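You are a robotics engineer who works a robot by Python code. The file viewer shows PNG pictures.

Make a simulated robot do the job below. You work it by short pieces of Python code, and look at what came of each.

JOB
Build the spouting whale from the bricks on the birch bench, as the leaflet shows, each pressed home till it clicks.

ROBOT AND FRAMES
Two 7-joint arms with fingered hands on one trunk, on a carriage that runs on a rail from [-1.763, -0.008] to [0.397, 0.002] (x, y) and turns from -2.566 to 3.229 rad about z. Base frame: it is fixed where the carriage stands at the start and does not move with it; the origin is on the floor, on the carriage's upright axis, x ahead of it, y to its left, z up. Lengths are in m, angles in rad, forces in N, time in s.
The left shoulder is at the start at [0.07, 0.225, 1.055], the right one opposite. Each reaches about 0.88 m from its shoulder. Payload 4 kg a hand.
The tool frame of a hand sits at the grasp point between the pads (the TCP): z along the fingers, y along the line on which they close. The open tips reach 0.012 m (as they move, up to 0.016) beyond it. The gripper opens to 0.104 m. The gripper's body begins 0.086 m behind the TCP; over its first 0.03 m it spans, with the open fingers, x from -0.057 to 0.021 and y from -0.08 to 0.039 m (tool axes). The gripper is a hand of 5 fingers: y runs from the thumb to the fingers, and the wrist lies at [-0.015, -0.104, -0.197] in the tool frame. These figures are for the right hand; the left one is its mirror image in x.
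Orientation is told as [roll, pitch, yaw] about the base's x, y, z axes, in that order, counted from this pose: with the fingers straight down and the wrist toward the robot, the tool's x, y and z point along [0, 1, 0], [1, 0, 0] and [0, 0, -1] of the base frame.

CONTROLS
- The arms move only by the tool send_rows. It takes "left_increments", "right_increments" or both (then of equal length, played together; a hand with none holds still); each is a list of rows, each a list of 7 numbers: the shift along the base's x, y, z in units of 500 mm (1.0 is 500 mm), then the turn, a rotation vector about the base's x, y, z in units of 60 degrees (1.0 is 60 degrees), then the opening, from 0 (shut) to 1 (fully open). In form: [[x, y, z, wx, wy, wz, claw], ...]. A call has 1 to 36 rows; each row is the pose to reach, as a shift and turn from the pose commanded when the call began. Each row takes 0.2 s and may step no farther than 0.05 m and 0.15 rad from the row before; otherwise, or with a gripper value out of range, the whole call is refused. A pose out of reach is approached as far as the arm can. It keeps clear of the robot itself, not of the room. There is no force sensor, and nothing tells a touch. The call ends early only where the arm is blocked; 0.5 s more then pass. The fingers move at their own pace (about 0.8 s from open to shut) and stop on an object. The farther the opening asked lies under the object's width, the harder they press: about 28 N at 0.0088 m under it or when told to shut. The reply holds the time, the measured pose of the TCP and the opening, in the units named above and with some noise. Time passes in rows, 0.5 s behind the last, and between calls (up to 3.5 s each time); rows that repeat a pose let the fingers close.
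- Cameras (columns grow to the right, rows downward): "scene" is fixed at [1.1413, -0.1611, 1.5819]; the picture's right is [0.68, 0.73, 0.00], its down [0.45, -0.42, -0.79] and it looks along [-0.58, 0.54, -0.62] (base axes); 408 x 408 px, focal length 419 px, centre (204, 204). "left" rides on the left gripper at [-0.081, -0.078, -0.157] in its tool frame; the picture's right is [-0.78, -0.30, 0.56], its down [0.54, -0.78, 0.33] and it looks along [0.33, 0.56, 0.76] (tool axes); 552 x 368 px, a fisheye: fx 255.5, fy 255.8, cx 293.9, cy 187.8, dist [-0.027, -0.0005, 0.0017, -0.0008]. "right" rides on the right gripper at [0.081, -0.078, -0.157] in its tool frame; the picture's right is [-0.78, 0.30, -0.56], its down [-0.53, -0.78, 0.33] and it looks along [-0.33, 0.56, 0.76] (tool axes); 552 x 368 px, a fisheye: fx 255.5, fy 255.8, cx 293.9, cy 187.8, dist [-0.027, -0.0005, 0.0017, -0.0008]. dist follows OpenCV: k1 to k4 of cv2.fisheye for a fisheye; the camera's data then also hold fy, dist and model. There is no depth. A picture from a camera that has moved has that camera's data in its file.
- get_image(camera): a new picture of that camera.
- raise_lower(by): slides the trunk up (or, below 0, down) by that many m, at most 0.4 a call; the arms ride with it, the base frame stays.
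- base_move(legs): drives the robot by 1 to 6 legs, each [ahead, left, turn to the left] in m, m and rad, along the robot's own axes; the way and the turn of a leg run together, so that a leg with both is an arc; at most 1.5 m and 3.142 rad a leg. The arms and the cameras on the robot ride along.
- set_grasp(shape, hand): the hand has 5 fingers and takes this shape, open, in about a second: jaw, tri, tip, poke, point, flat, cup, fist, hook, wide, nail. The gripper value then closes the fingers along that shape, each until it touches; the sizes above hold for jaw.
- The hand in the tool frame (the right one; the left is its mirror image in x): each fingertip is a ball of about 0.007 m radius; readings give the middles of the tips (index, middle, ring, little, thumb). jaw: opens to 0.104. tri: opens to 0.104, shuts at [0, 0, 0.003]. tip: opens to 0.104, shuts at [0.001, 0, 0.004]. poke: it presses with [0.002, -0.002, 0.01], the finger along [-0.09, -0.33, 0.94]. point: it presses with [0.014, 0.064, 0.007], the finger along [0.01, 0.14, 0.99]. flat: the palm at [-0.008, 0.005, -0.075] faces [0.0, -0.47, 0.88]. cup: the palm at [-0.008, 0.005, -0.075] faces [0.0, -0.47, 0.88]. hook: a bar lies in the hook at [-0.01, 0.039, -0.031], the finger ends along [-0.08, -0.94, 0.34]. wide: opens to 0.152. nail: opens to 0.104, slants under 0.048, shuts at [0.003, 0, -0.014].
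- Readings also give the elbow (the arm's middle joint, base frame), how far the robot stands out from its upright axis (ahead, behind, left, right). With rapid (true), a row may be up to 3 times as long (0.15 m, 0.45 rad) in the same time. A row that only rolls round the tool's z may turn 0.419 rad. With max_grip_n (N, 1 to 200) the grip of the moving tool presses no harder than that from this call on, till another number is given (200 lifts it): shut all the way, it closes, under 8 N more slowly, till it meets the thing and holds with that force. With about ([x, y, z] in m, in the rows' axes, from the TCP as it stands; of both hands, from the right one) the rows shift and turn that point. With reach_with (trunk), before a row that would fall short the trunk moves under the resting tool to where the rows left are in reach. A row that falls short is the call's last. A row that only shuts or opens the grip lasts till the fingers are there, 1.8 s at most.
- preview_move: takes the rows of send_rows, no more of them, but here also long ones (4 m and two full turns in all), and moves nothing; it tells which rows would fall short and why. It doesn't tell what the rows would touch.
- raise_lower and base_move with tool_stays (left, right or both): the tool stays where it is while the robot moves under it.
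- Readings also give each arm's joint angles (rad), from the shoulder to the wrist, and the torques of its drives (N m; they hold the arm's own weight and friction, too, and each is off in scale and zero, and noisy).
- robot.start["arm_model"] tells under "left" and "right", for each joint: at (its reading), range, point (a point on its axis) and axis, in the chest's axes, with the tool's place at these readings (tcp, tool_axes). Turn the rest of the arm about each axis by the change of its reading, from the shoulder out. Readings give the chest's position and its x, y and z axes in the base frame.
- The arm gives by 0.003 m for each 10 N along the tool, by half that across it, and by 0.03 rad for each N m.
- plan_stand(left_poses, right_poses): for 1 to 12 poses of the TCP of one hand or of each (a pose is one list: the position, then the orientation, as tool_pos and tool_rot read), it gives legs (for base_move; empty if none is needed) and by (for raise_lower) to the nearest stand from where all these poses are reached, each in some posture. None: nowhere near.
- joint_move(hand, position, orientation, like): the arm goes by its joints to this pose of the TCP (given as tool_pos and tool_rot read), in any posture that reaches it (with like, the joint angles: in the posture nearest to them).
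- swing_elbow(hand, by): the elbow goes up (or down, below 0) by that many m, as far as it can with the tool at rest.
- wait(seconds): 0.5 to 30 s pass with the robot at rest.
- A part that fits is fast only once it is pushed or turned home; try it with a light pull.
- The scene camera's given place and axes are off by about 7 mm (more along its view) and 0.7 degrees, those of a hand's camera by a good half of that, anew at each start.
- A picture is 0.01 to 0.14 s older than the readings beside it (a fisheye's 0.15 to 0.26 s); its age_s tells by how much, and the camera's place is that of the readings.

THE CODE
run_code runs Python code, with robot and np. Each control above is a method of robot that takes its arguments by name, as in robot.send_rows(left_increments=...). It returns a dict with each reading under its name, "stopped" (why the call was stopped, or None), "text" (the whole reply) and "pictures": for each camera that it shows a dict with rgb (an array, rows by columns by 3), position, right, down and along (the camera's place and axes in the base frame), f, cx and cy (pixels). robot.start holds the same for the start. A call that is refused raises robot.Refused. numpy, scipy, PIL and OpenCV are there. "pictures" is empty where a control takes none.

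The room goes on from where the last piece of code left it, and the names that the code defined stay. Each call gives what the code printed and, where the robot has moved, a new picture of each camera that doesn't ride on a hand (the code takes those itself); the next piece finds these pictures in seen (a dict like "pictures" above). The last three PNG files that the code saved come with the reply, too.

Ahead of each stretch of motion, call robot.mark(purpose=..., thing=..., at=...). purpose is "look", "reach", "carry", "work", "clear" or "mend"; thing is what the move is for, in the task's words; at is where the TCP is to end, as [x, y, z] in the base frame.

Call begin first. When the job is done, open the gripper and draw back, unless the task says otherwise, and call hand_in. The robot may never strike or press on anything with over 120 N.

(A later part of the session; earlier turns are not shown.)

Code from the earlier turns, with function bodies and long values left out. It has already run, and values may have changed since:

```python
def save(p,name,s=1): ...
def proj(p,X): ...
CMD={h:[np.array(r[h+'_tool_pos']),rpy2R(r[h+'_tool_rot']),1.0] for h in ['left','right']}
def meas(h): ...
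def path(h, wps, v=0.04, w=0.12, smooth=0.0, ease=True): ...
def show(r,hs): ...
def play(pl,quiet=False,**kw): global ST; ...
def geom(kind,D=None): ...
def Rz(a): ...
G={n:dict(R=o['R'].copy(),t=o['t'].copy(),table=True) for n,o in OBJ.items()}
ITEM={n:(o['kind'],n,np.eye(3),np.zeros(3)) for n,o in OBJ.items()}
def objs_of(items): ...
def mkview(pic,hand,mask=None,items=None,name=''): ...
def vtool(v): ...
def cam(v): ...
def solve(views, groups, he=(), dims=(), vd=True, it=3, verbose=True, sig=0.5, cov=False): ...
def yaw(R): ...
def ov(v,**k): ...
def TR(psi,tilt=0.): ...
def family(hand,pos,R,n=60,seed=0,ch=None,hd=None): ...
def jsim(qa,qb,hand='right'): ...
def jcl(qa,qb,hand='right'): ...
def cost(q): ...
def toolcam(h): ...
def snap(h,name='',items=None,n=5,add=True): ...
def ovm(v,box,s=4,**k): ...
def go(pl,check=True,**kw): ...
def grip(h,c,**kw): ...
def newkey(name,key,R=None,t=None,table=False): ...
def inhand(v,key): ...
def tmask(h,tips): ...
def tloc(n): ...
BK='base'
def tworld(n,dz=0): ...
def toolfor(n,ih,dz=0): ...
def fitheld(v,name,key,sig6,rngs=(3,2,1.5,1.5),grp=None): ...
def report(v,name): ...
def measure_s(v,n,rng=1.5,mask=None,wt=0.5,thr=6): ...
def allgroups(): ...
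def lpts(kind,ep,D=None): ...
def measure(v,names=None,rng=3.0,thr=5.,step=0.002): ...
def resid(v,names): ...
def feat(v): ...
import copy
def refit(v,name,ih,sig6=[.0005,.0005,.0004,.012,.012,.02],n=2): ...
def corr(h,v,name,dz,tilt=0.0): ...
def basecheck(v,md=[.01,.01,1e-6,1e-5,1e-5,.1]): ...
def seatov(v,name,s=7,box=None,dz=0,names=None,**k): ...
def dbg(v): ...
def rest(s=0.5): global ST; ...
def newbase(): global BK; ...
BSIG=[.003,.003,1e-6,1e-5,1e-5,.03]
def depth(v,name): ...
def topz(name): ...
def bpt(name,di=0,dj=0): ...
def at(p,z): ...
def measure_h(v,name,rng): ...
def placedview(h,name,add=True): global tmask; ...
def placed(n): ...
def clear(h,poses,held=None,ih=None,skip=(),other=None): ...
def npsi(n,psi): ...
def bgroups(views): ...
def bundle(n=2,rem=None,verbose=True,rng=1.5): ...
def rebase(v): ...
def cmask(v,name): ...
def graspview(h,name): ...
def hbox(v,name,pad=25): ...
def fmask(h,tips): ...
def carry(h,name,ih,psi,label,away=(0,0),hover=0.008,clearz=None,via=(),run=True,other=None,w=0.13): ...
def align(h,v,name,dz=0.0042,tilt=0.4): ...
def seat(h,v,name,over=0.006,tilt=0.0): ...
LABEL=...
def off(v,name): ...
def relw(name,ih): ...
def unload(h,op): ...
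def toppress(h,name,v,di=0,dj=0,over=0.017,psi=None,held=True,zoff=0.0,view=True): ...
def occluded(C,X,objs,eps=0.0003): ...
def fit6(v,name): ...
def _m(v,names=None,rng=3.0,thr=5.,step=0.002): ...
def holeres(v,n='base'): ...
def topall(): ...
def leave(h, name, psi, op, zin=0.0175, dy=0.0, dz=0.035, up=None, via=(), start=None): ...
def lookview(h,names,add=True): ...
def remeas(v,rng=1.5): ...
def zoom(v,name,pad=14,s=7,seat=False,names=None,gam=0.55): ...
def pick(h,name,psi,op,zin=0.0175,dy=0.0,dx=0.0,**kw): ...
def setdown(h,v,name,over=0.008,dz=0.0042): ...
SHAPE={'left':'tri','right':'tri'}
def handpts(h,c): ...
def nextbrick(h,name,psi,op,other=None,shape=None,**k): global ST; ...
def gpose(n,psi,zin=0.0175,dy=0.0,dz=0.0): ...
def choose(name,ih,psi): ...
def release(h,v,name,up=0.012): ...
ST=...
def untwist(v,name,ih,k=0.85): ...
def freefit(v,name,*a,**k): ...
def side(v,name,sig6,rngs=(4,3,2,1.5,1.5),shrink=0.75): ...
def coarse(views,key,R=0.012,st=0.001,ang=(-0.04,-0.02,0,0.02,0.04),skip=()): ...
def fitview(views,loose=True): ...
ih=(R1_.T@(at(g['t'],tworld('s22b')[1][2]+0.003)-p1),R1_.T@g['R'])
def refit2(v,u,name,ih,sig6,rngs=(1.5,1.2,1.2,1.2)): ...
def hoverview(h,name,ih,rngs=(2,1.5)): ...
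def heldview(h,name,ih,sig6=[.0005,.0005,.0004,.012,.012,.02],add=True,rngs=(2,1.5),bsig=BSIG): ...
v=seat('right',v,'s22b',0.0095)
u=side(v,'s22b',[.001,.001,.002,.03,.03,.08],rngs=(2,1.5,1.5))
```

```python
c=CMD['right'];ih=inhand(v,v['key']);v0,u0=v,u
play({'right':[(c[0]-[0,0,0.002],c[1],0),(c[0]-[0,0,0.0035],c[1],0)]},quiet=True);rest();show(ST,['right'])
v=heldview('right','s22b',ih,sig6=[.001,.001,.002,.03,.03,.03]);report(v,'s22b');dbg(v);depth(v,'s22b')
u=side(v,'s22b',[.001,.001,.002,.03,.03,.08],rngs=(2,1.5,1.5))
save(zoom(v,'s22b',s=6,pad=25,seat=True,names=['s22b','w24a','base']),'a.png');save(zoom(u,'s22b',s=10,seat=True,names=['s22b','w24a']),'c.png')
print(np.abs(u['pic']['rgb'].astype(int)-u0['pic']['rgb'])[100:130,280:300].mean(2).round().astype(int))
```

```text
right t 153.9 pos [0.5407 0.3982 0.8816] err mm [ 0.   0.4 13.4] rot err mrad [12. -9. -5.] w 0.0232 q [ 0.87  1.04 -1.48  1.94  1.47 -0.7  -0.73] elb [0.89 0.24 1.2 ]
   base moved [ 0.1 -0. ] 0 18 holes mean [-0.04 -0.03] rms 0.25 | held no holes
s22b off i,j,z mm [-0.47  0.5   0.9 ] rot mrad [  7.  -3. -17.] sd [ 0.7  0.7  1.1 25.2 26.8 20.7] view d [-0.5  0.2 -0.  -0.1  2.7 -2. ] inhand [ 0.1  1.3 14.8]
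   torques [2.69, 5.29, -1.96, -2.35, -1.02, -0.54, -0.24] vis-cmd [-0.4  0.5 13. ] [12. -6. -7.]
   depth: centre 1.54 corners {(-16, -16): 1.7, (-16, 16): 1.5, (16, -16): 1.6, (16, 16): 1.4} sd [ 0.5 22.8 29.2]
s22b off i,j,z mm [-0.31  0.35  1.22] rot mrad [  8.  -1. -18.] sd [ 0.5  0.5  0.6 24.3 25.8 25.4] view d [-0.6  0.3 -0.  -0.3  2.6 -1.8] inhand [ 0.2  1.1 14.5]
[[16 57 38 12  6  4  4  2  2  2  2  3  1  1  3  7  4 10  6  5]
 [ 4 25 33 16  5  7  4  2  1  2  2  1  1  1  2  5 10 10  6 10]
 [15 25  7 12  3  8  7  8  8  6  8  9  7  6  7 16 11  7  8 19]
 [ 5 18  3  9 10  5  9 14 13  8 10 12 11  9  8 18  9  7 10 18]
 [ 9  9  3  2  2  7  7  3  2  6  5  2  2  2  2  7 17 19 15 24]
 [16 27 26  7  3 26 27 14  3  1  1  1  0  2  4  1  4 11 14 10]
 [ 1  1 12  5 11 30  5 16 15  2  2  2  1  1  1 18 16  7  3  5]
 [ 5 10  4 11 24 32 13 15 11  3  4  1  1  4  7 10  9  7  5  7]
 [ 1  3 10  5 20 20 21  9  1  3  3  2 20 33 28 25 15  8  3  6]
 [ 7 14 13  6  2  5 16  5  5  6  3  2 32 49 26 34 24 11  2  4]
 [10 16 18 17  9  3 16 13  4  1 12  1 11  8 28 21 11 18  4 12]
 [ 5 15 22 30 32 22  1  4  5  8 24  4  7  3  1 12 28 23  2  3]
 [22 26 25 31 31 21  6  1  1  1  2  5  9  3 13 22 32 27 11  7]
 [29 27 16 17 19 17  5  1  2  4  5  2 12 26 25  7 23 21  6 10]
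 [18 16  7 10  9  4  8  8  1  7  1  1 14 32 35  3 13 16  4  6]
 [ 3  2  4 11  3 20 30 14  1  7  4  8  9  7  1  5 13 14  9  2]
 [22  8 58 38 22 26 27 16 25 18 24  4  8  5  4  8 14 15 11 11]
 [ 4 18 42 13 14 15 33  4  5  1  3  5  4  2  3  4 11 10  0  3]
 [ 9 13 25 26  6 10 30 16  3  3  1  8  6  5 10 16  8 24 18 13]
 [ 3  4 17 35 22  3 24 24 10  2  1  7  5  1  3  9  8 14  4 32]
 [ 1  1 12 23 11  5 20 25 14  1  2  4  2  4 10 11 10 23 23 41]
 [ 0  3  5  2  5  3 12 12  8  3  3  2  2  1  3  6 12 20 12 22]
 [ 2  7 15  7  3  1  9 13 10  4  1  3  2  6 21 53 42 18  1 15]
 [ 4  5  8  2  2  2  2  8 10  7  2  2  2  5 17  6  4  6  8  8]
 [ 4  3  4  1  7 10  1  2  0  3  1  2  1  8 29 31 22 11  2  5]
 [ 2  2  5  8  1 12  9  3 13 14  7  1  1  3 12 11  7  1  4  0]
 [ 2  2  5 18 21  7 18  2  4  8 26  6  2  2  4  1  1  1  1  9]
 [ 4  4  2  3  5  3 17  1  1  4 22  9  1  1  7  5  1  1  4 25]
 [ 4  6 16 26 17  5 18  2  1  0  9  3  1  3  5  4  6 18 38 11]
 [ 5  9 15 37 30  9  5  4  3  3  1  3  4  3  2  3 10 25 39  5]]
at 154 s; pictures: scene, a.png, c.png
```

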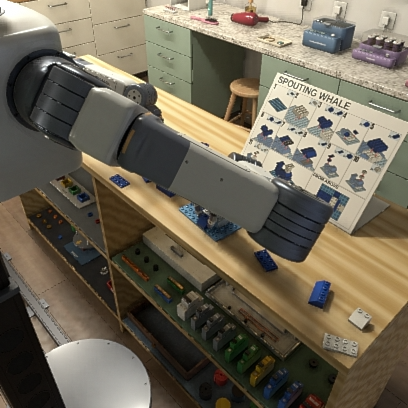

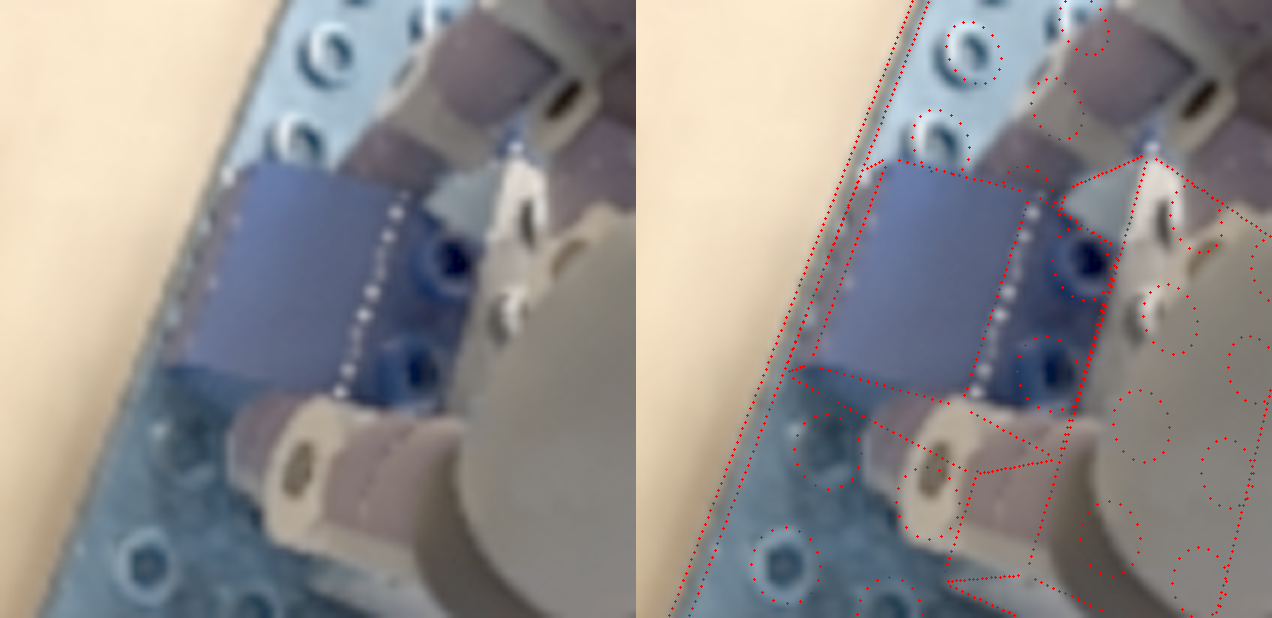

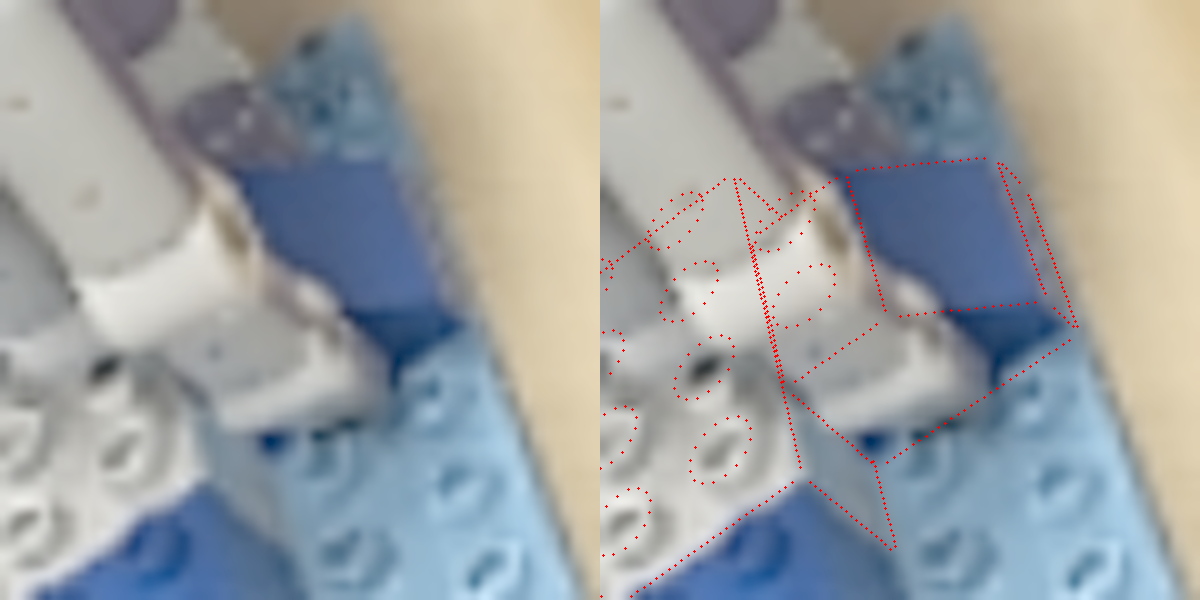

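```python
def relw(name,ih): return (np.ptp((geom(ITEM[name][0])[0]@ih[1].T)[:,1])+0.006)/0.105
def unload(h,op,lift=0.001):
    c=CMD[h]; pm=meas(h)[0]; z0=pm[2]+lift; out=[]
    if z0-c[0][2]>0.006: out.append((at(c[0],(z0+c[0][2])/2),c[1],0))
    return out+[(at(c[0],z0),c[1],0),(at(c[0],z0),c[1],0),(at(c[0],z0),c[1],op)]
def placedview(h,name,add=True,sh=None):
    Rw,tw=tworld(name)
    newbase(); key='%s_%.1f'%(name,ST['time_s']); newkey(name,key,Rw,tw); v=snap(h,add=add); v['sig']=(0.0012,0.003); v['key']=key; v['bk']=BK; v['held']=name; v['full']=True
    v['items'][name]=(ITEM[name][0],BK,*tloc(name))
    fitview([v]); coarse([v],BK,R=0.007,st=0.001,ang=(-0.03,-0.015,0,0.015,0.03))
    for rng in (2,1.5,1.5):
        remeas(v,rng); solve([v],{BK:BSIG},sig=max(0.5,rng/2),verbose=False)
    v['items'][name]=ITEM[name]; Rw,tw=tworld(name); G[key].update(R=Rw,t=tw,R0=Rw,t0=tw)
    for rng in (2,1.5):
        remeas(v,rng); v['sd']=solve([v],{key:[.003,.003,.003,.05,.05,.05],BK:BSIG},sig=max(0.5,rng/2),verbose=False)[key]
    d=G[BK]['t']-G[BK]['t0']
    print('   base moved',np.round(d[:2]*1000,1),round(yaw(G[BK]['R']@G[BK]['R0'].T)*1000),holeres(v))
    report(v,name); v['z']=depth(v,name)
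    return v
v=toppress('right','s22b',v,dj=0.0045,over=0.012)
u=side(v,'s22b',[.001,.001,.002,.03,.03,.08],rngs=(2,1.5,1.5))
save(zoom(v,'s22b',s=6,pad=25,seat=True,names=['s22b','w24a','base']),'a.png');save(zoom(u,'s22b',s=10,seat=True,names=['s22b','w24a']),'c.png')
```

```text
right t 157.9 pos [0.5387 0.4023 0.897 ] err mm [-1.2 -0.   8.9] rot err mrad [ 6.  3. -4.] w 0.0025 q [ 0.88  1.05 -1.45  1.96  1.5  -0.72 -0.72] elb [0.89 0.23 1.2 ]
   tips [[5.0, 0.0, 2.0], [-8.0, -4.0, -53.0], [-0.0, -9.0, 2.0]] force ~30 N
   coarse base_157.9 [ 3. -1.] 0.015
   base moved [ 0.8 -1.2] 8 18 holes mean [ 0.01 -0.08] rms 0.26
s22b off i,j,z mm [-0.24  0.11  0.41] rot mrad [-2.  8.  3.] sd [ 1.   1.   2.  44.3 34.3 23.4] view d [-2.7 -0.4  2.7  1.6  7.2 -0.2] inhand [ 4.6 -5.7 34.6]
   depth: centre 0.96 corners {(-16, -16): 1.0, (-16, 16): 1.1, (16, -16): 0.8, (16, 16): 0.9} sd [ 0.8 26.2 21.9]
   torques [4.68, 4.62, -0.36, -0.1, -0.72, 0.13, -0.18] vis-cmd [-4.3 -0.3 12.4] [ 9. 10. -4.]
s22b off i,j,z mm [-0.18  0.22  0.27] rot mrad [-0.  3. -2.] sd [ 0.5  0.5  0.5 26.2 23.3 22.7] view d [-2.8 -0.4  2.7  1.7  7.1 -0.3] inhand [ 4.5 -5.7 34.7]
at 158 s; pictures: scene, a.png, c.png
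```

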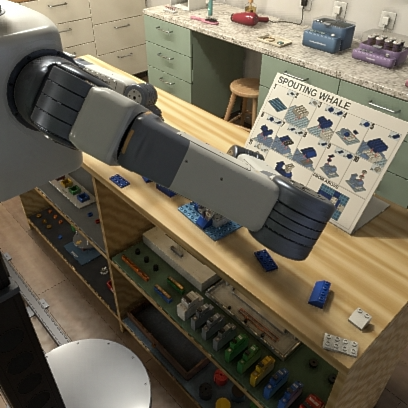

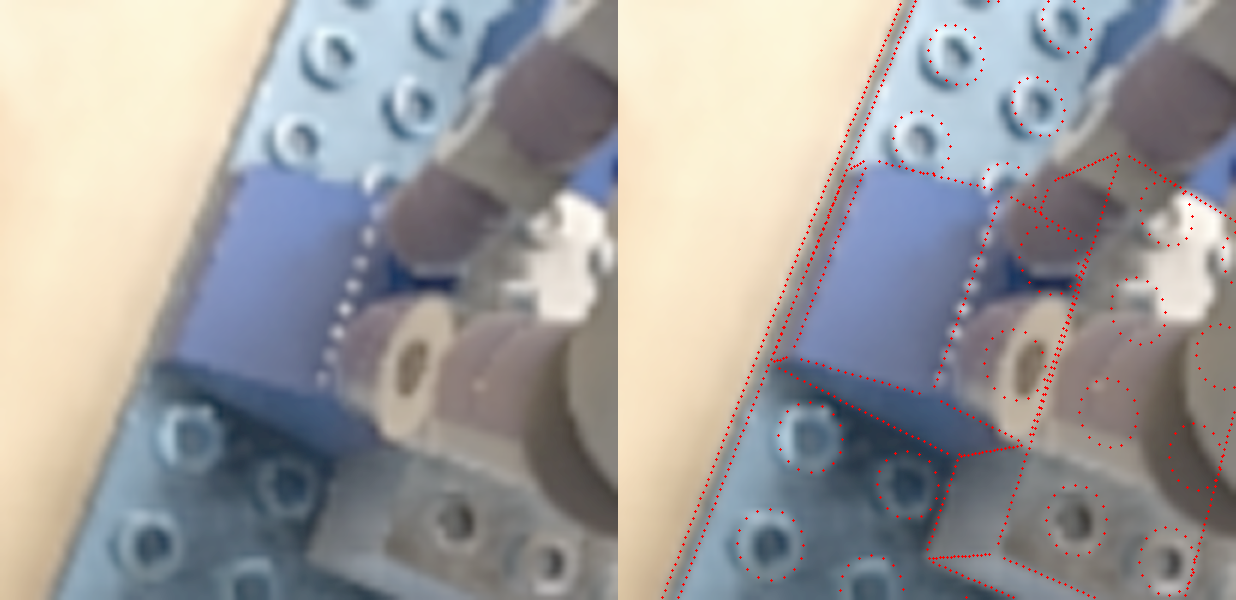

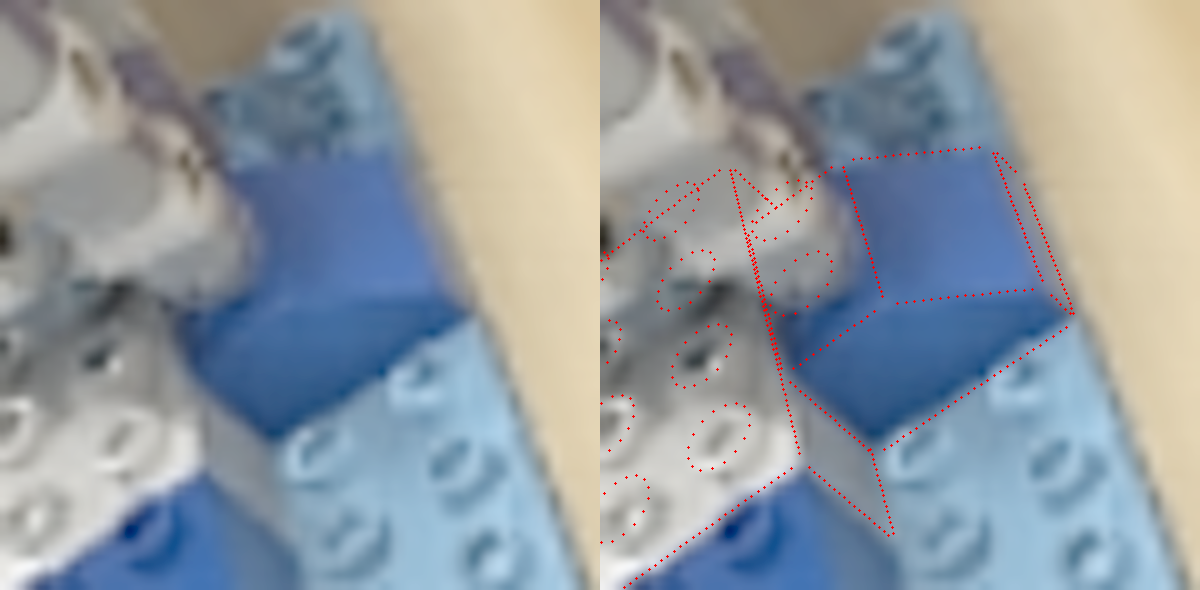

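```python
c=CMD['right']
play({'right':[(c[0]-[0,0,0.004],c[1],0)]*2},quiet=True);show(ST,['right'])
placed('s22b')
def repress(h,name,di=0,dj=0,over=0.017,psi=None,zoff=0.0,up=0.006):
    c=CMD[h]; Rp=c[1] if psi is None else TR(psi); q=bpt(name,di,dj); zc=topz(name)+0.011+zoff; z0=meas(h)[0][2]; zu=max(zc,z0)+up
    robot.mark(purpose="work",thing=LABEL[name],at=list(at(q,zc)))
    pl=[(at(c[0],z0-0.004),c[1],0),(at(c[0],z0+0.004),c[1],0)]
    CMD[h]=list(pl[-1]); pl+=path(h,[(at(c[0],zu),c[1],0.0,0.012),(at(q,zu),Rp,0.0,0.03),(at(q,zc+0.003),Rp,0.0,0.008)],w=0.14,smooth=0.3); CMD[h]=c
    pl+=[(at(q,zc+d),Rp,0) for d in list(np.linspace(-0.003,-over,max(2,int(np.ceil(over/0.006)))))]
    play({h:pl},quiet=True); rest(); show(ST,[h]); print('   tips',np.round(np.array(ST[h+'_fingertips'])[[0,1,4]]*1000).tolist(),'force ~%.0f N'%((meas(h)[0][2]-CMD[h][0][2])/0.0003))
    u=placedview(h,name); dbg(u); return u
v=repress('right','s22a',dj=-0.0045,over=0.015,up=0.01)
u=side(v,'s22a',[.001,.001,.002,.03,.03,.08],rngs=(2,1.5,1.5))
for n in ['s22b','w24a','w24b']: freefit(v,n,[.0002,.0002,.003,.05,.05,.003])
freefit(u,'s22b',[.0002,.0002,.003,.05,.05,.003])
save(seatov(v,'s22a',box=hbox(v,'base',3),s=5,gam=0.6,names=['s22b','s22a','w24a','w24b','base','b24a']),'a.png');save(seatov(u,'s22a',box=hbox(u,'base',3),s=9,gam=0.6,names=['s22b','s22a','w24a','w24b','b24a']),'c.png')
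```

```text
right t 158.8 pos [0.5412 0.3997 0.8968] err mm [ 1.3 -2.6 12.7] rot err mrad [ 7. -6. -6.] w 0.0028 q [ 0.88  1.06 -1.46  1.97  1.49 -0.73 -0.72] elb [0.89 0.23 1.2 ]
right t 162.1 pos [0.5479 0.49   0.8916] err mm [1.1 2.1 6.5] rot err mrad [11.  3. -5.] w 0.0002 q [ 0.94  0.91 -1.39  1.66  1.7  -0.83 -0.96] elb [0.86 0.27 1.18]
   tips [[5.0, -12.0, -3.0], [-8.0, -1.0, -52.0], [-6.0, 7.0, -3.0]] force ~22 N
   coarse base_162.1 [-7.  5.] -0.015
   base moved [-7.1  4.2] -10 20 holes mean [ 0.05 -0.2 ] rms 0.36
s22a off i,j,z mm [-0.36 -0.64  0.42] rot mrad [  4.  -2. -12.] sd [ 1.5  1.6  2.4 43.4 46.1 37.2] view d [ 0.4 -0.6  0.5 -0.   0.8 -0.4] inhand [-6.8  8.2 26.8]
   depth: centre -0.11 corners {(16, 16): 0.1, (16, -16): -0.4, (-16, 16): 0.2, (-16, -16): -0.4} sd [ 1.5 30.5 38.3]
   torques [7.25, 3.75, 1.78, 0.56, -0.16, 0.24, -0.11] vis-cmd [0.9 0.6 7.6] [10.  6. -5.]
s22a off i,j,z mm [ 0.15 -0.39  0.06] rot mrad [ 5. -3. -9.] sd [ 0.8  0.7  1.3 25.4 28.9 44. ] view d [ 0.1 -0.4  0.5 -0.3  0.5  0.2] inhand [-7.   7.7 27.2]
   s22b off [-0.26 -0.08 -0.66] rot [23. -8.  0.] sd [ 0.2  0.2  0.7 13.6 12.3  2.8]
   w24a off [-0.73 -0.52 -1.57] rot [-30.   4.  -0.] sd [ 0.2  0.2  0.5 12.5  9.9  2.5]
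   w24b off [-0.44  0.26 -1.05] rot [-14.   2.   1.] sd [ 0.2  0.2  0.6 12.8  8.9  2.7]
   s22b off [0.01 0.08 0.12] rot [-22. -14.   0.] sd [ 0.2  0.2  0.4 29.2 20.4  3. ]
at 162 s; pictures: scene, a.png, c.png
```

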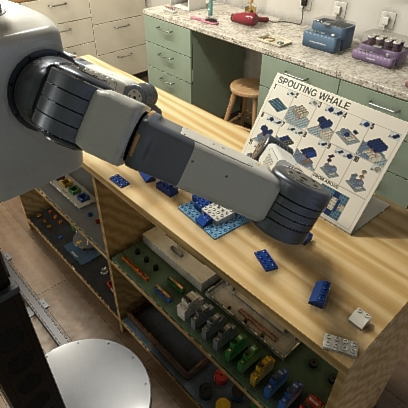

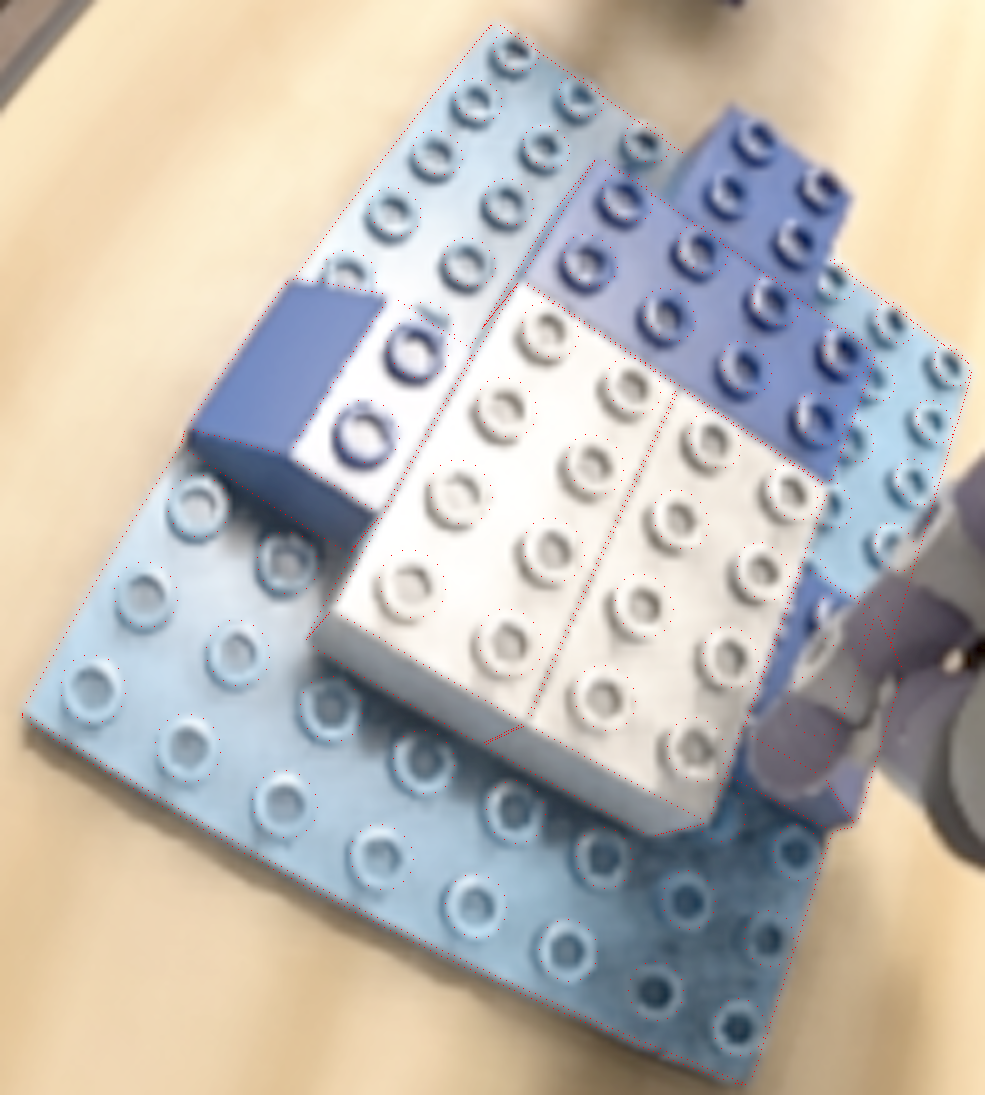

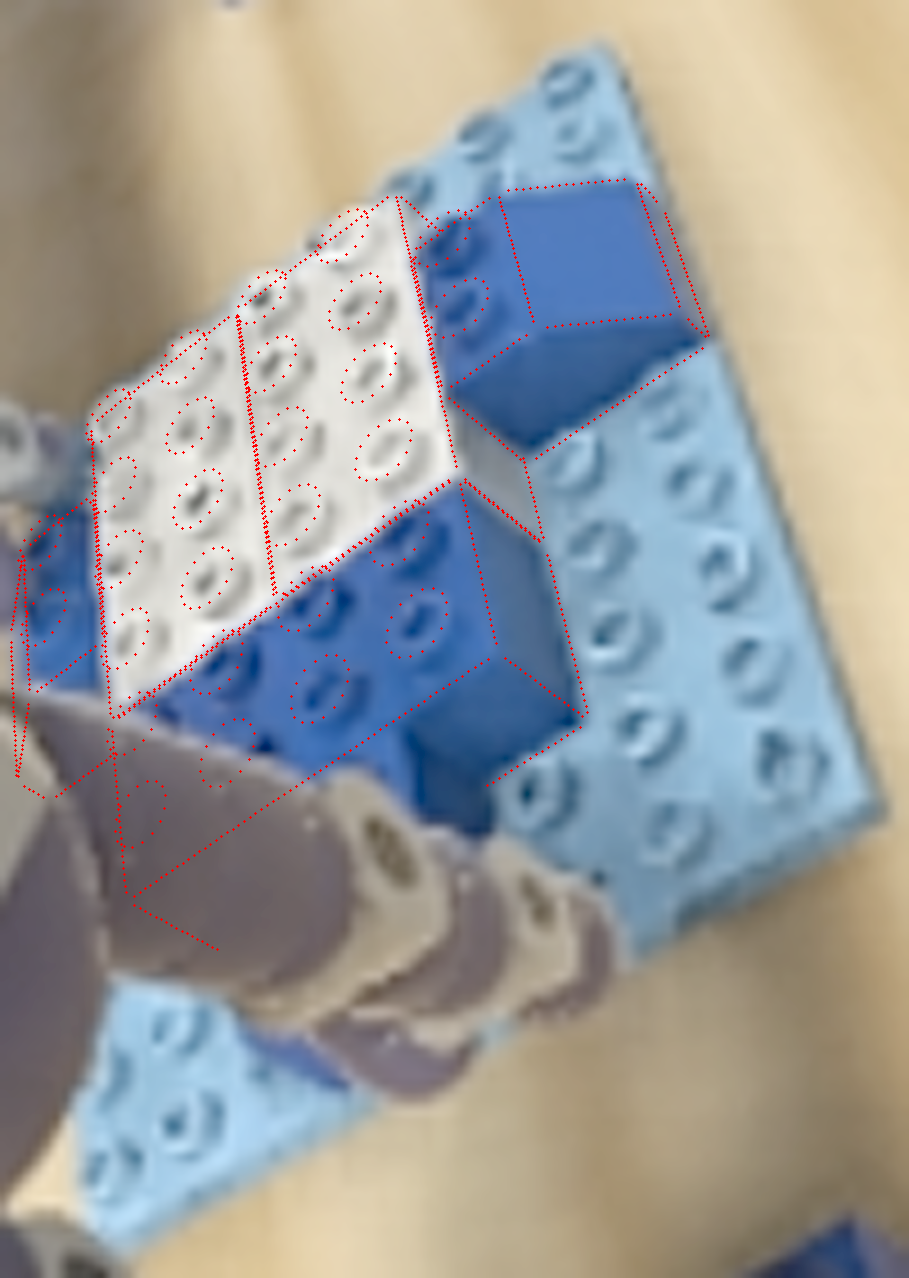

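```python
c=CMD['right'];z0=meas('right')[0][2]
robot.mark(purpose="mend",thing=LABEL['s22a'],at=list(at(c[0],z0+0.03)))
q=bpt('s22a',0,-0.005); zc=topz('s22a')+0.0095
play({'right':[(at(c[0],z0+0.002),c[1],0),(at(c[0],z0+0.014),c[1],0),(at((c[0]+q)/2,z0+0.026),c[1],0.1),(at(q,zc+0.022),c[1],0.2)]},quiet=True)
ST=robot.set_grasp(shape='poke',hand='right');SHAPE['right']='poke';print(ST['right_fingertips'],ST['right_gripper_width']);CMD['right'][2]=1.0
def lookview(h,names,add=True,R=0.007):
    newbase(); v=snap(h,add=add); v['sig']=(0.0012,0.002); v['bk']=BK
    fitview([v]); uv=proj(cam(v),G[BK]['t'])
    if 30<uv[0]<540 and -20<uv[1]<390: coarse([v],BK,R=R,st=0.001,ang=(-0.03,-0.015,0,0.015,0.03))
    for rng in (2,):
        measure(v,rng=rng); solve([v],{BK:BSIG},sig=rng/2,verbose=False)
    sv={n:copy.deepcopy(G[n]) for n in names}
    for n in names: G[n].update(R0=G[n]['R'].copy(),t0=G[n]['t'].copy())
    for rng in (2,1.5,1.5):
        remeas(v,rng); solve([v],{BK:BSIG,**{n:[.002,.002,1e-6,1e-5,1e-5,.05] for n in names}},sig=max(.5,rng/2),verbose=False)
    d=G[BK]['t']-G[BK]['t0']
    print('view d',np.round(v['d']*1000,1),'base moved',np.round(d[:2]*1000,1),round(yaw(G[BK]['R']@G[BK]['R0'].T)*1000),holeres(v),{n:(np.round((G[n]['t']-sv[n]['t'])[:2]*1000,1).tolist(),round(yaw(G[n]['R']@sv[n]['R'].T)*1000)) for n in names})
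    rebase(v); return v
show(ST,['right']);v=lookview('right',[],R=0.012)
for n in ['s22a','s22b','w24a','w24b']: freefit(v,n,[.0002,.0002,.003,.05,.05,.003])
save(ovm(v,[150,40,400,310],s=5,gam=0.6,names=['s22b','s22a','w24a','w24b','base','b24a']),'a.png')
```

```text
[[0.0025, 0.0033, 0.0041], [-0.0094, -0.003, -0.0419], [-0.0246, -0.0064, -0.0523], [-0.0377, -0.0097, -0.056], [0.0112, 0.0003, -0.0382]] 0.0
right t 165.1 pos [0.5416 0.4918 0.9209] err mm [1.8 0.1 0.3] rot err mrad [ 1. -1. -3.] w 0.0 q [ 0.98  0.92 -1.37  1.7   1.69 -0.88 -0.88] elb [0.86 0.28 1.2 ]
view d [-0.4  0.2 -0.3  0.1  0.4 -0.5] base moved [-1.5  0.3] 0 18 holes mean [ 0.09 -0.09] rms 0.36 {}
   s22a off [-0.04 -0.    0.37] rot [27. -6.  0.] sd [ 0.2  0.2  0.8 10.9 22.7  3. ]
   s22b off [ 0.41 -0.11  1.52] rot [-39.  -4.   0.] sd [ 0.2  0.2  0.9 14.3 16.9  2.9]
   w24a off [-0.    0.11 -0.37] rot [-5. -5. -1.] sd [ 0.2  0.2  0.7 16.5 10.5  2.7]
   w24b off [-0.16  0.03 -0.72] rot [-13.  -1.  -0.] sd [ 0.2  0.2  0.6 13.5  9.7  2.7]
at 165 s; pictures: scene, a.png
```

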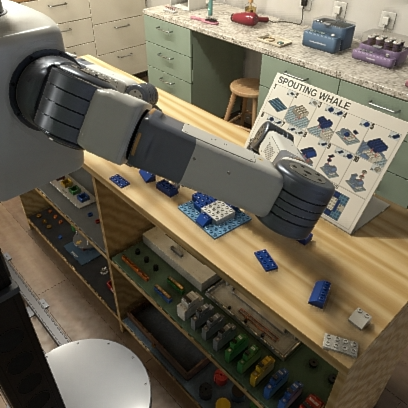

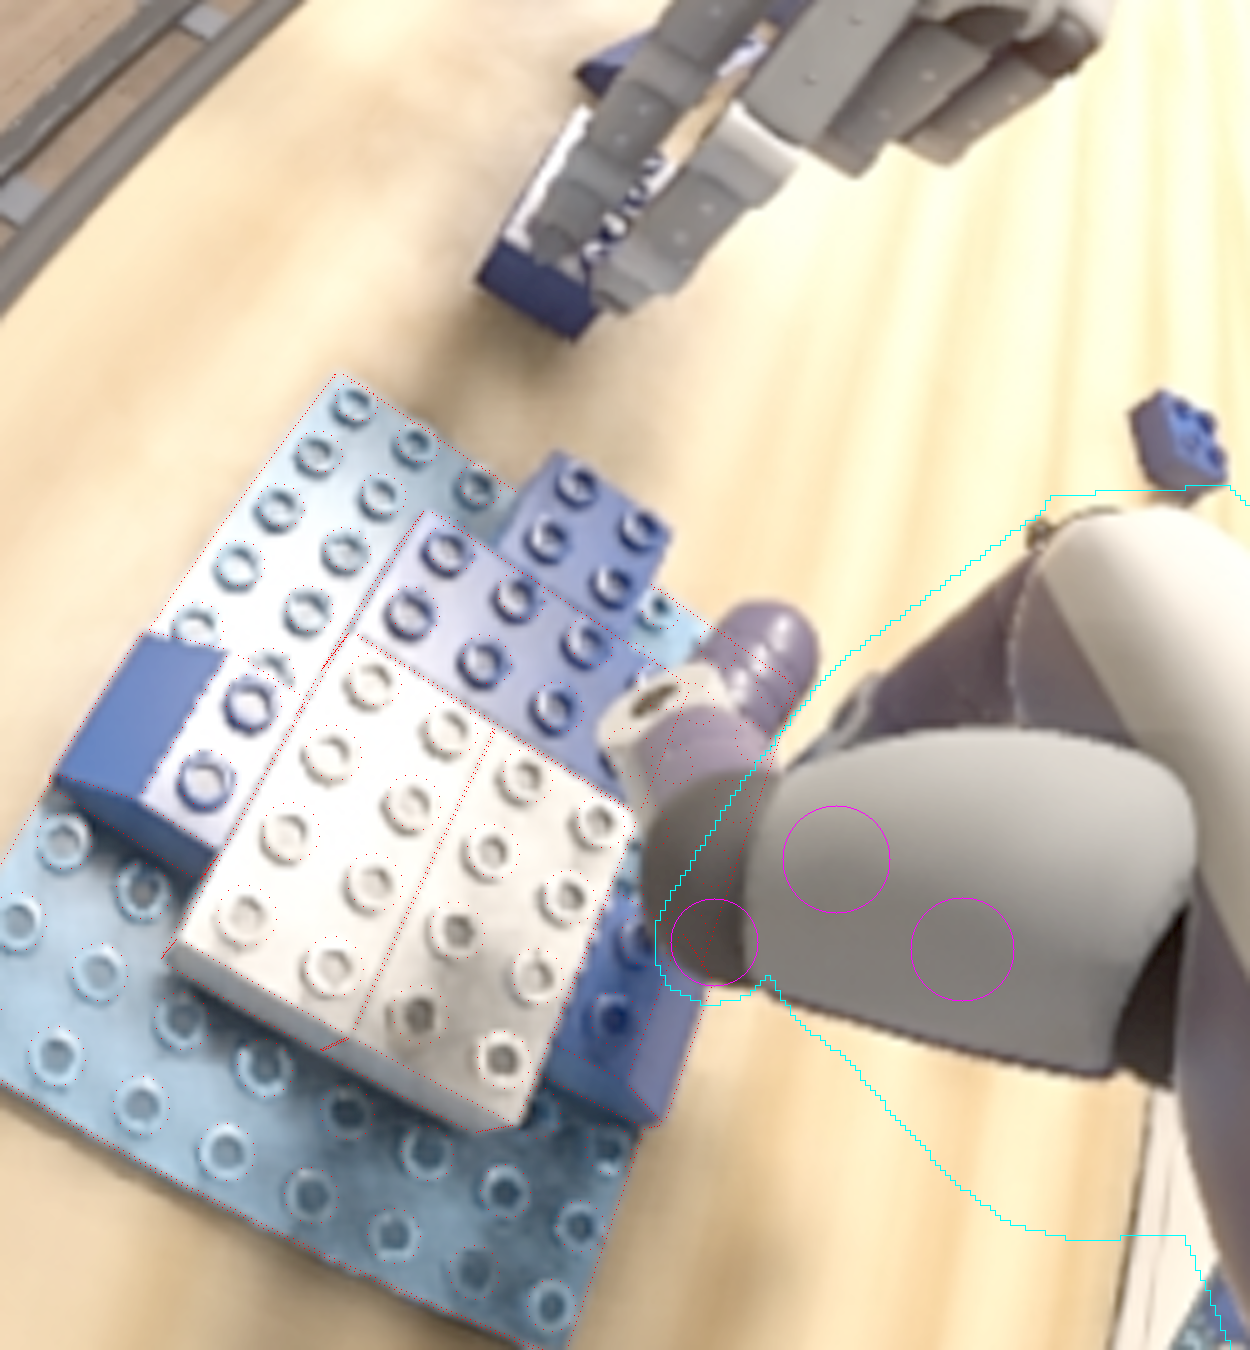

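```python
def poke(h,name,di=0,dj=0,over=0.014,psi=None,up=0.008,lifted=False):
    c=CMD[h]; Rp=c[1] if psi is None else TR(psi); sx=1 if h=='right' else -1
    q=bpt(name,di,dj)-Rp@np.array([sx*0.0025,0.001,0]); zc=topz(name)+0.0095; z0=meas(h)[0][2]; zu=max(zc,z0)+up
    robot.mark(purpose="work",thing=LABEL[name],at=list(at(q,zc)))
    if lifted: pl=path(h,[(at(q,zc+0.008),Rp,1.0,0.015),(at(q,zc+0.003),Rp,1.0,0.008)],w=0.14)
    else:
        pl=[(at(c[0],z0-0.004),c[1],1.0),(at(c[0],z0+0.004),c[1],1.0)]
        CMD[h]=list(pl[-1]); pl+=path(h,[(at(c[0],zu),c[1],1.0,0.012),(at(q,zu),Rp,1.0,0.03),(at(q,zc+0.003),Rp,1.0,0.008)],w=0.14,smooth=0.3); CMD[h]=c
    pl+=[(at(q,zc+d),Rp,1.0) for d in list(np.linspace(-0.002,-over,max(2,int(np.ceil(over/0.006)))))]
    play({h:pl},quiet=True); rest(); show(ST,[h]); print('   tips',np.round(np.array(ST[h+'_fingertips'])[[0,1,4]]*1000).tolist(),'force ~%.0f N'%((meas(h)[0][2]-CMD[h][0][2])/0.0003))
    u=placedview(h,name); dbg(u); return u
v=poke('right','s22a',dj=-0.005,lifted=True)
u=side(v,'s22a',[.001,.001,.002,.03,.03,.08],rngs=(2,1.5,1.5))
for n in ['s22b','w24a','w24b']: freefit(v,n,[.0002,.0002,.003,.05,.05,.003])
freefit(u,'s22b',[.0002,.0002,.003,.05,.05,.003])
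save(ovm(v,[150,40,400,310],s=5,gam=0.6,names=['s22b','s22a','w24a','w24b','base','b24a']),'a.png')
```

```text
right t 167.1 pos [0.5374 0.4958 0.8949] err mm [-2.1  1.4 10.3] rot err mrad [ 7.  3. -3.] w 0.0 q [ 0.96  0.88 -1.4   1.63  1.7  -0.84 -0.94] elb [0.85 0.28 1.18]
   tips [[3.0, -5.0, 1.0], [-10.0, -4.0, -46.0], [7.0, -4.0, -41.0]] force ~34 N
   base moved [ 0.  -0.1] 0 22 holes mean [ 0.04 -0.09] rms 0.26
s22a off i,j,z mm [-0.19 -0.14 -0.15] rot mrad [12. -2.  7.] sd [ 1.   1.3  2.  24.9 36.5 25.2] view d [-0.1  0.  -0.1  0.3  0.7 -0.9] inhand [-1.3 -1.6 29.2]
   depth: centre -0.13 corners {(16, 16): 0.3, (16, -16): -0.3, (-16, 16): 0.0, (-16, -16): -0.6} sd [ 0.7 14.4 25.8]
   torques [6.88, 5.76, 0.33, -0.83, -0.92, -0.43, -0.28] vis-cmd [-2.6  1.4  9.9] [ 5.  4. -3.]
s22a off i,j,z mm [-0.11 -0.19 -0.17] rot mrad [10. -3.  8.] sd [ 0.6  0.7  1.1 18.7 25.4 24.9] view d [-0.1  0.2 -0.1  0.2  0.7 -0.4] inhand [-1.3 -1.7 29.2]
   s22b off [-0.08 -0.05 -0.13] rot [24. -8.  0.] sd [ 0.2  0.2  0.7 11.7 11.8  2.8]
   w24a off [-0.47 -0.4  -2.11] rot [-26.  -7.  -1.] sd [ 0.2  0.2  0.6 14.4 12.1  2.5]
   w24b off [-0.31  0.21 -0.8 ] rot [-11.   2.   1.] sd [ 0.2  0.2  0.5 11.8  8.8  2.6]
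   s22b off [0.02 0.08 0.21] rot [-16. -14.   1.] sd [ 0.2  0.2  0.4 28.6 20.6  3. ]
at 167 s; pictures: scene, a.png
```

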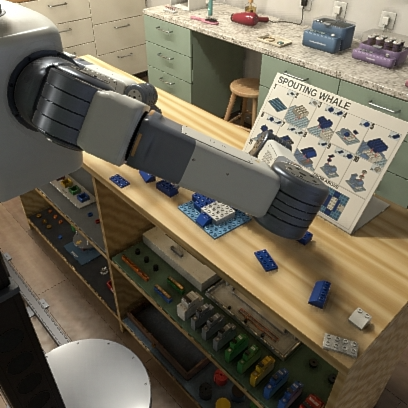

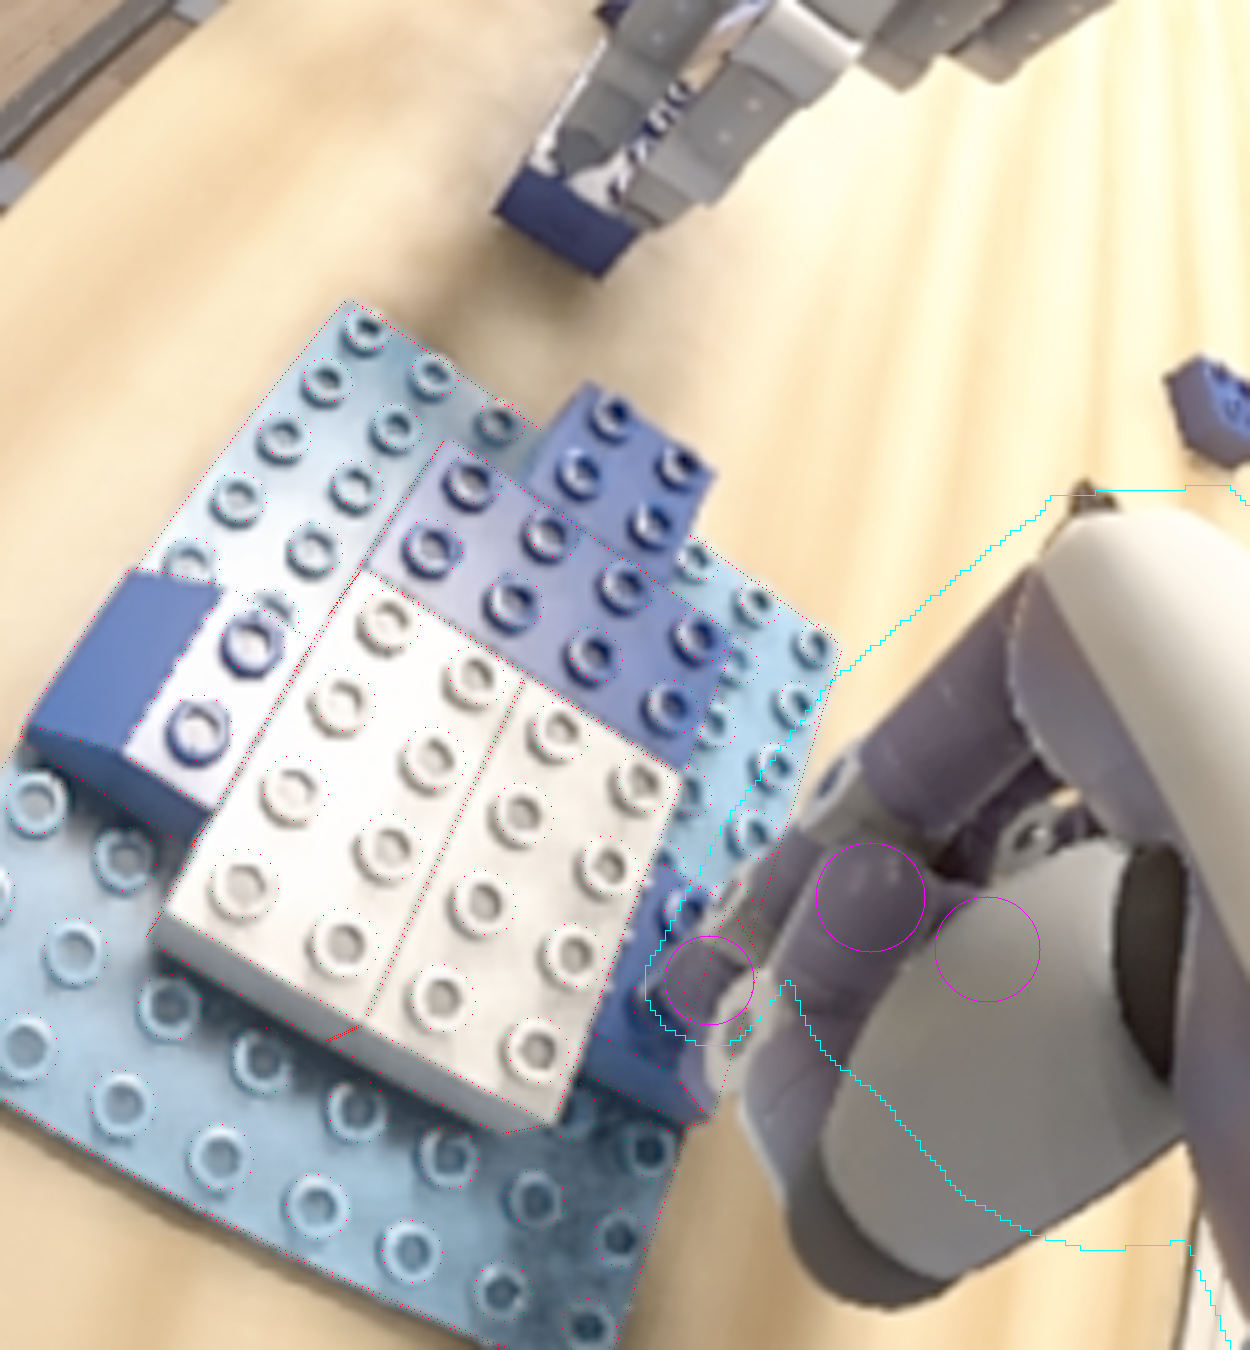

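```python
placed('s22a')
vr=nextbrick('right','b24c',3.16,1.0,shape='tri')
if vr:
    for n in ['s22a','s22b','w24a','w24b']: freefit(vr,n,[.0002,.0002,.003,.05,.05,.003])
    save(ov(vr,names=['s22a','s22b','w24a','w24b'],s=9,gam=0.6),'c.png')
    robot.mark(purpose="reach",thing=LABEL['b24b'],at=list(gpose('b24b',npsi('b24b',0.03))[0]))
    v,IH=pick('left','b24b',0.03,0.76,zin=0.0178)
    if v:
        v=carry('left','b24b',IH,1.43,LABEL['b24b'],clearz=0.048)
        if v: save(zoom(v,'b24b',s=6,pad=25,names=['b24b','w24a','w24b','b24a']),'a.png')
```

```text
right 9 rows, clearance mm: [('b24a', np.float64(9.4), 0), ('s22a', np.float64(17.9), 2), ('base', np.float64(20.8), 0), ('b24c', np.float64(22.9), 6)] other 81
[[0.0077, 0.0555, 0.0044], [-0.0091, 0.0551, 0.0046], [-0.0252, -0.0068, -0.0547], [-0.0374, -0.0096, -0.0608], [-0.0008, -0.0569, 0.0042]]
right t 170.4 pos [0.7236 0.5486 0.9111] err mm [-0.6  1.3 -0.5] rot err mrad [ 9. -3.  0.] w 0.0971 q [ 0.96  0.98 -1.23  1.19  2.   -1.21 -1.59] elb [0.88 0.26 1.2 ]
   coarse base_170.4 [-7.  1.] 0
view d [-0.2 -0.2  0.3  0.6  1.5  0.1] base moved [-8.  -1.1] 25 no holes {'b24c': ([0.0, 0.2], -5)}
   s22a off [ 0.   -0.03  0.4 ] rot [32.  4. -0.] sd [ 0.2  0.2  0.5 19.3 20.7  3. ]
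   s22b off [-0.01  0.02  0.07] rot [-22.   4.  -0.] sd [ 0.2  0.2  0.5 21.6 23.2  3. ]
   w24a off [-0.01  0.06 -0.17] rot [-6. -3.  0.] sd [ 0.2  0.2  0.5 20.1 12.2  2.9]
   w24b off [-0.    0.04  0.13] rot [-9.  2. -0.] sd [ 0.2  0.2  0.5 16.7 11.2  2.9]
left 5 rows, clearance mm: [('table', np.float64(5.8), 3), ('b24b', np.float64(6.9), 2), ('s24b', np.float64(8.3), 2), ('b22b', np.float64(19.6), 0)] other 260
left t 173.0 pos [0.3518 0.425  0.8763] err mm [-0.5  2.2 -0.6] rot err mrad [-1.  2. -1.] w 0.0572 q [ 1.    0.62 -1.58  1.75  1.38 -0.75 -0.56] elb [-0.03  0.3   1.16]
b24b moved [-0.7 -0.   0.1] [ 3. -1.  2.] inhand [-1.3 -1.8 17.2] view d [ 0.4 -0.6  0.1 -0.8  0.8  0. ] tips [[-9.0, 35.0, 4.0], [9.0, 35.0, 4.0], [-1.0, -38.0, 4.0]]
left 17 rows, clearance mm: [('w24a', np.float64(3.6), 15), ('w24b', np.float64(3.6), 15), ('s22a', np.float64(3.6), 15), ('b24a', np.float64(3.6), 15)] other 135
left t 177.7 pos [0.5091 0.451  0.9089] err mm [-0.7 -0.4 -1. ] rot err mrad [-2.  0. -3.] w 0.0506 q [ 0.74 -0.01 -1.39  1.63  0.1  -1.6   1.32] elb [0.17 0.3  1.07]
   base moved [-0.  -0.1] -4 17 holes mean [0.06 0.18] rms 0.35 | held 7 holes mean [0.07 0.25] rms 0.37
b24b off i,j,z mm [-0.27  0.47  8.06] rot mrad [ 0.  2. -4.] sd [ 0.4  0.4  0.3  9.9 10.2  8.2] view d [ 0.2  1.3  0.5 -1.7 -0.3  0.2] inhand [-0.9 -1.9 17.3]
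   torques [13.64, -5.75, 5.12, 5.85, -0.67, 0.18, 0.08] vis-cmd [0.2 0.5 0.1] [-3.  0. -3.]
at 178 s; pictures: scene, c.png, a.png
```

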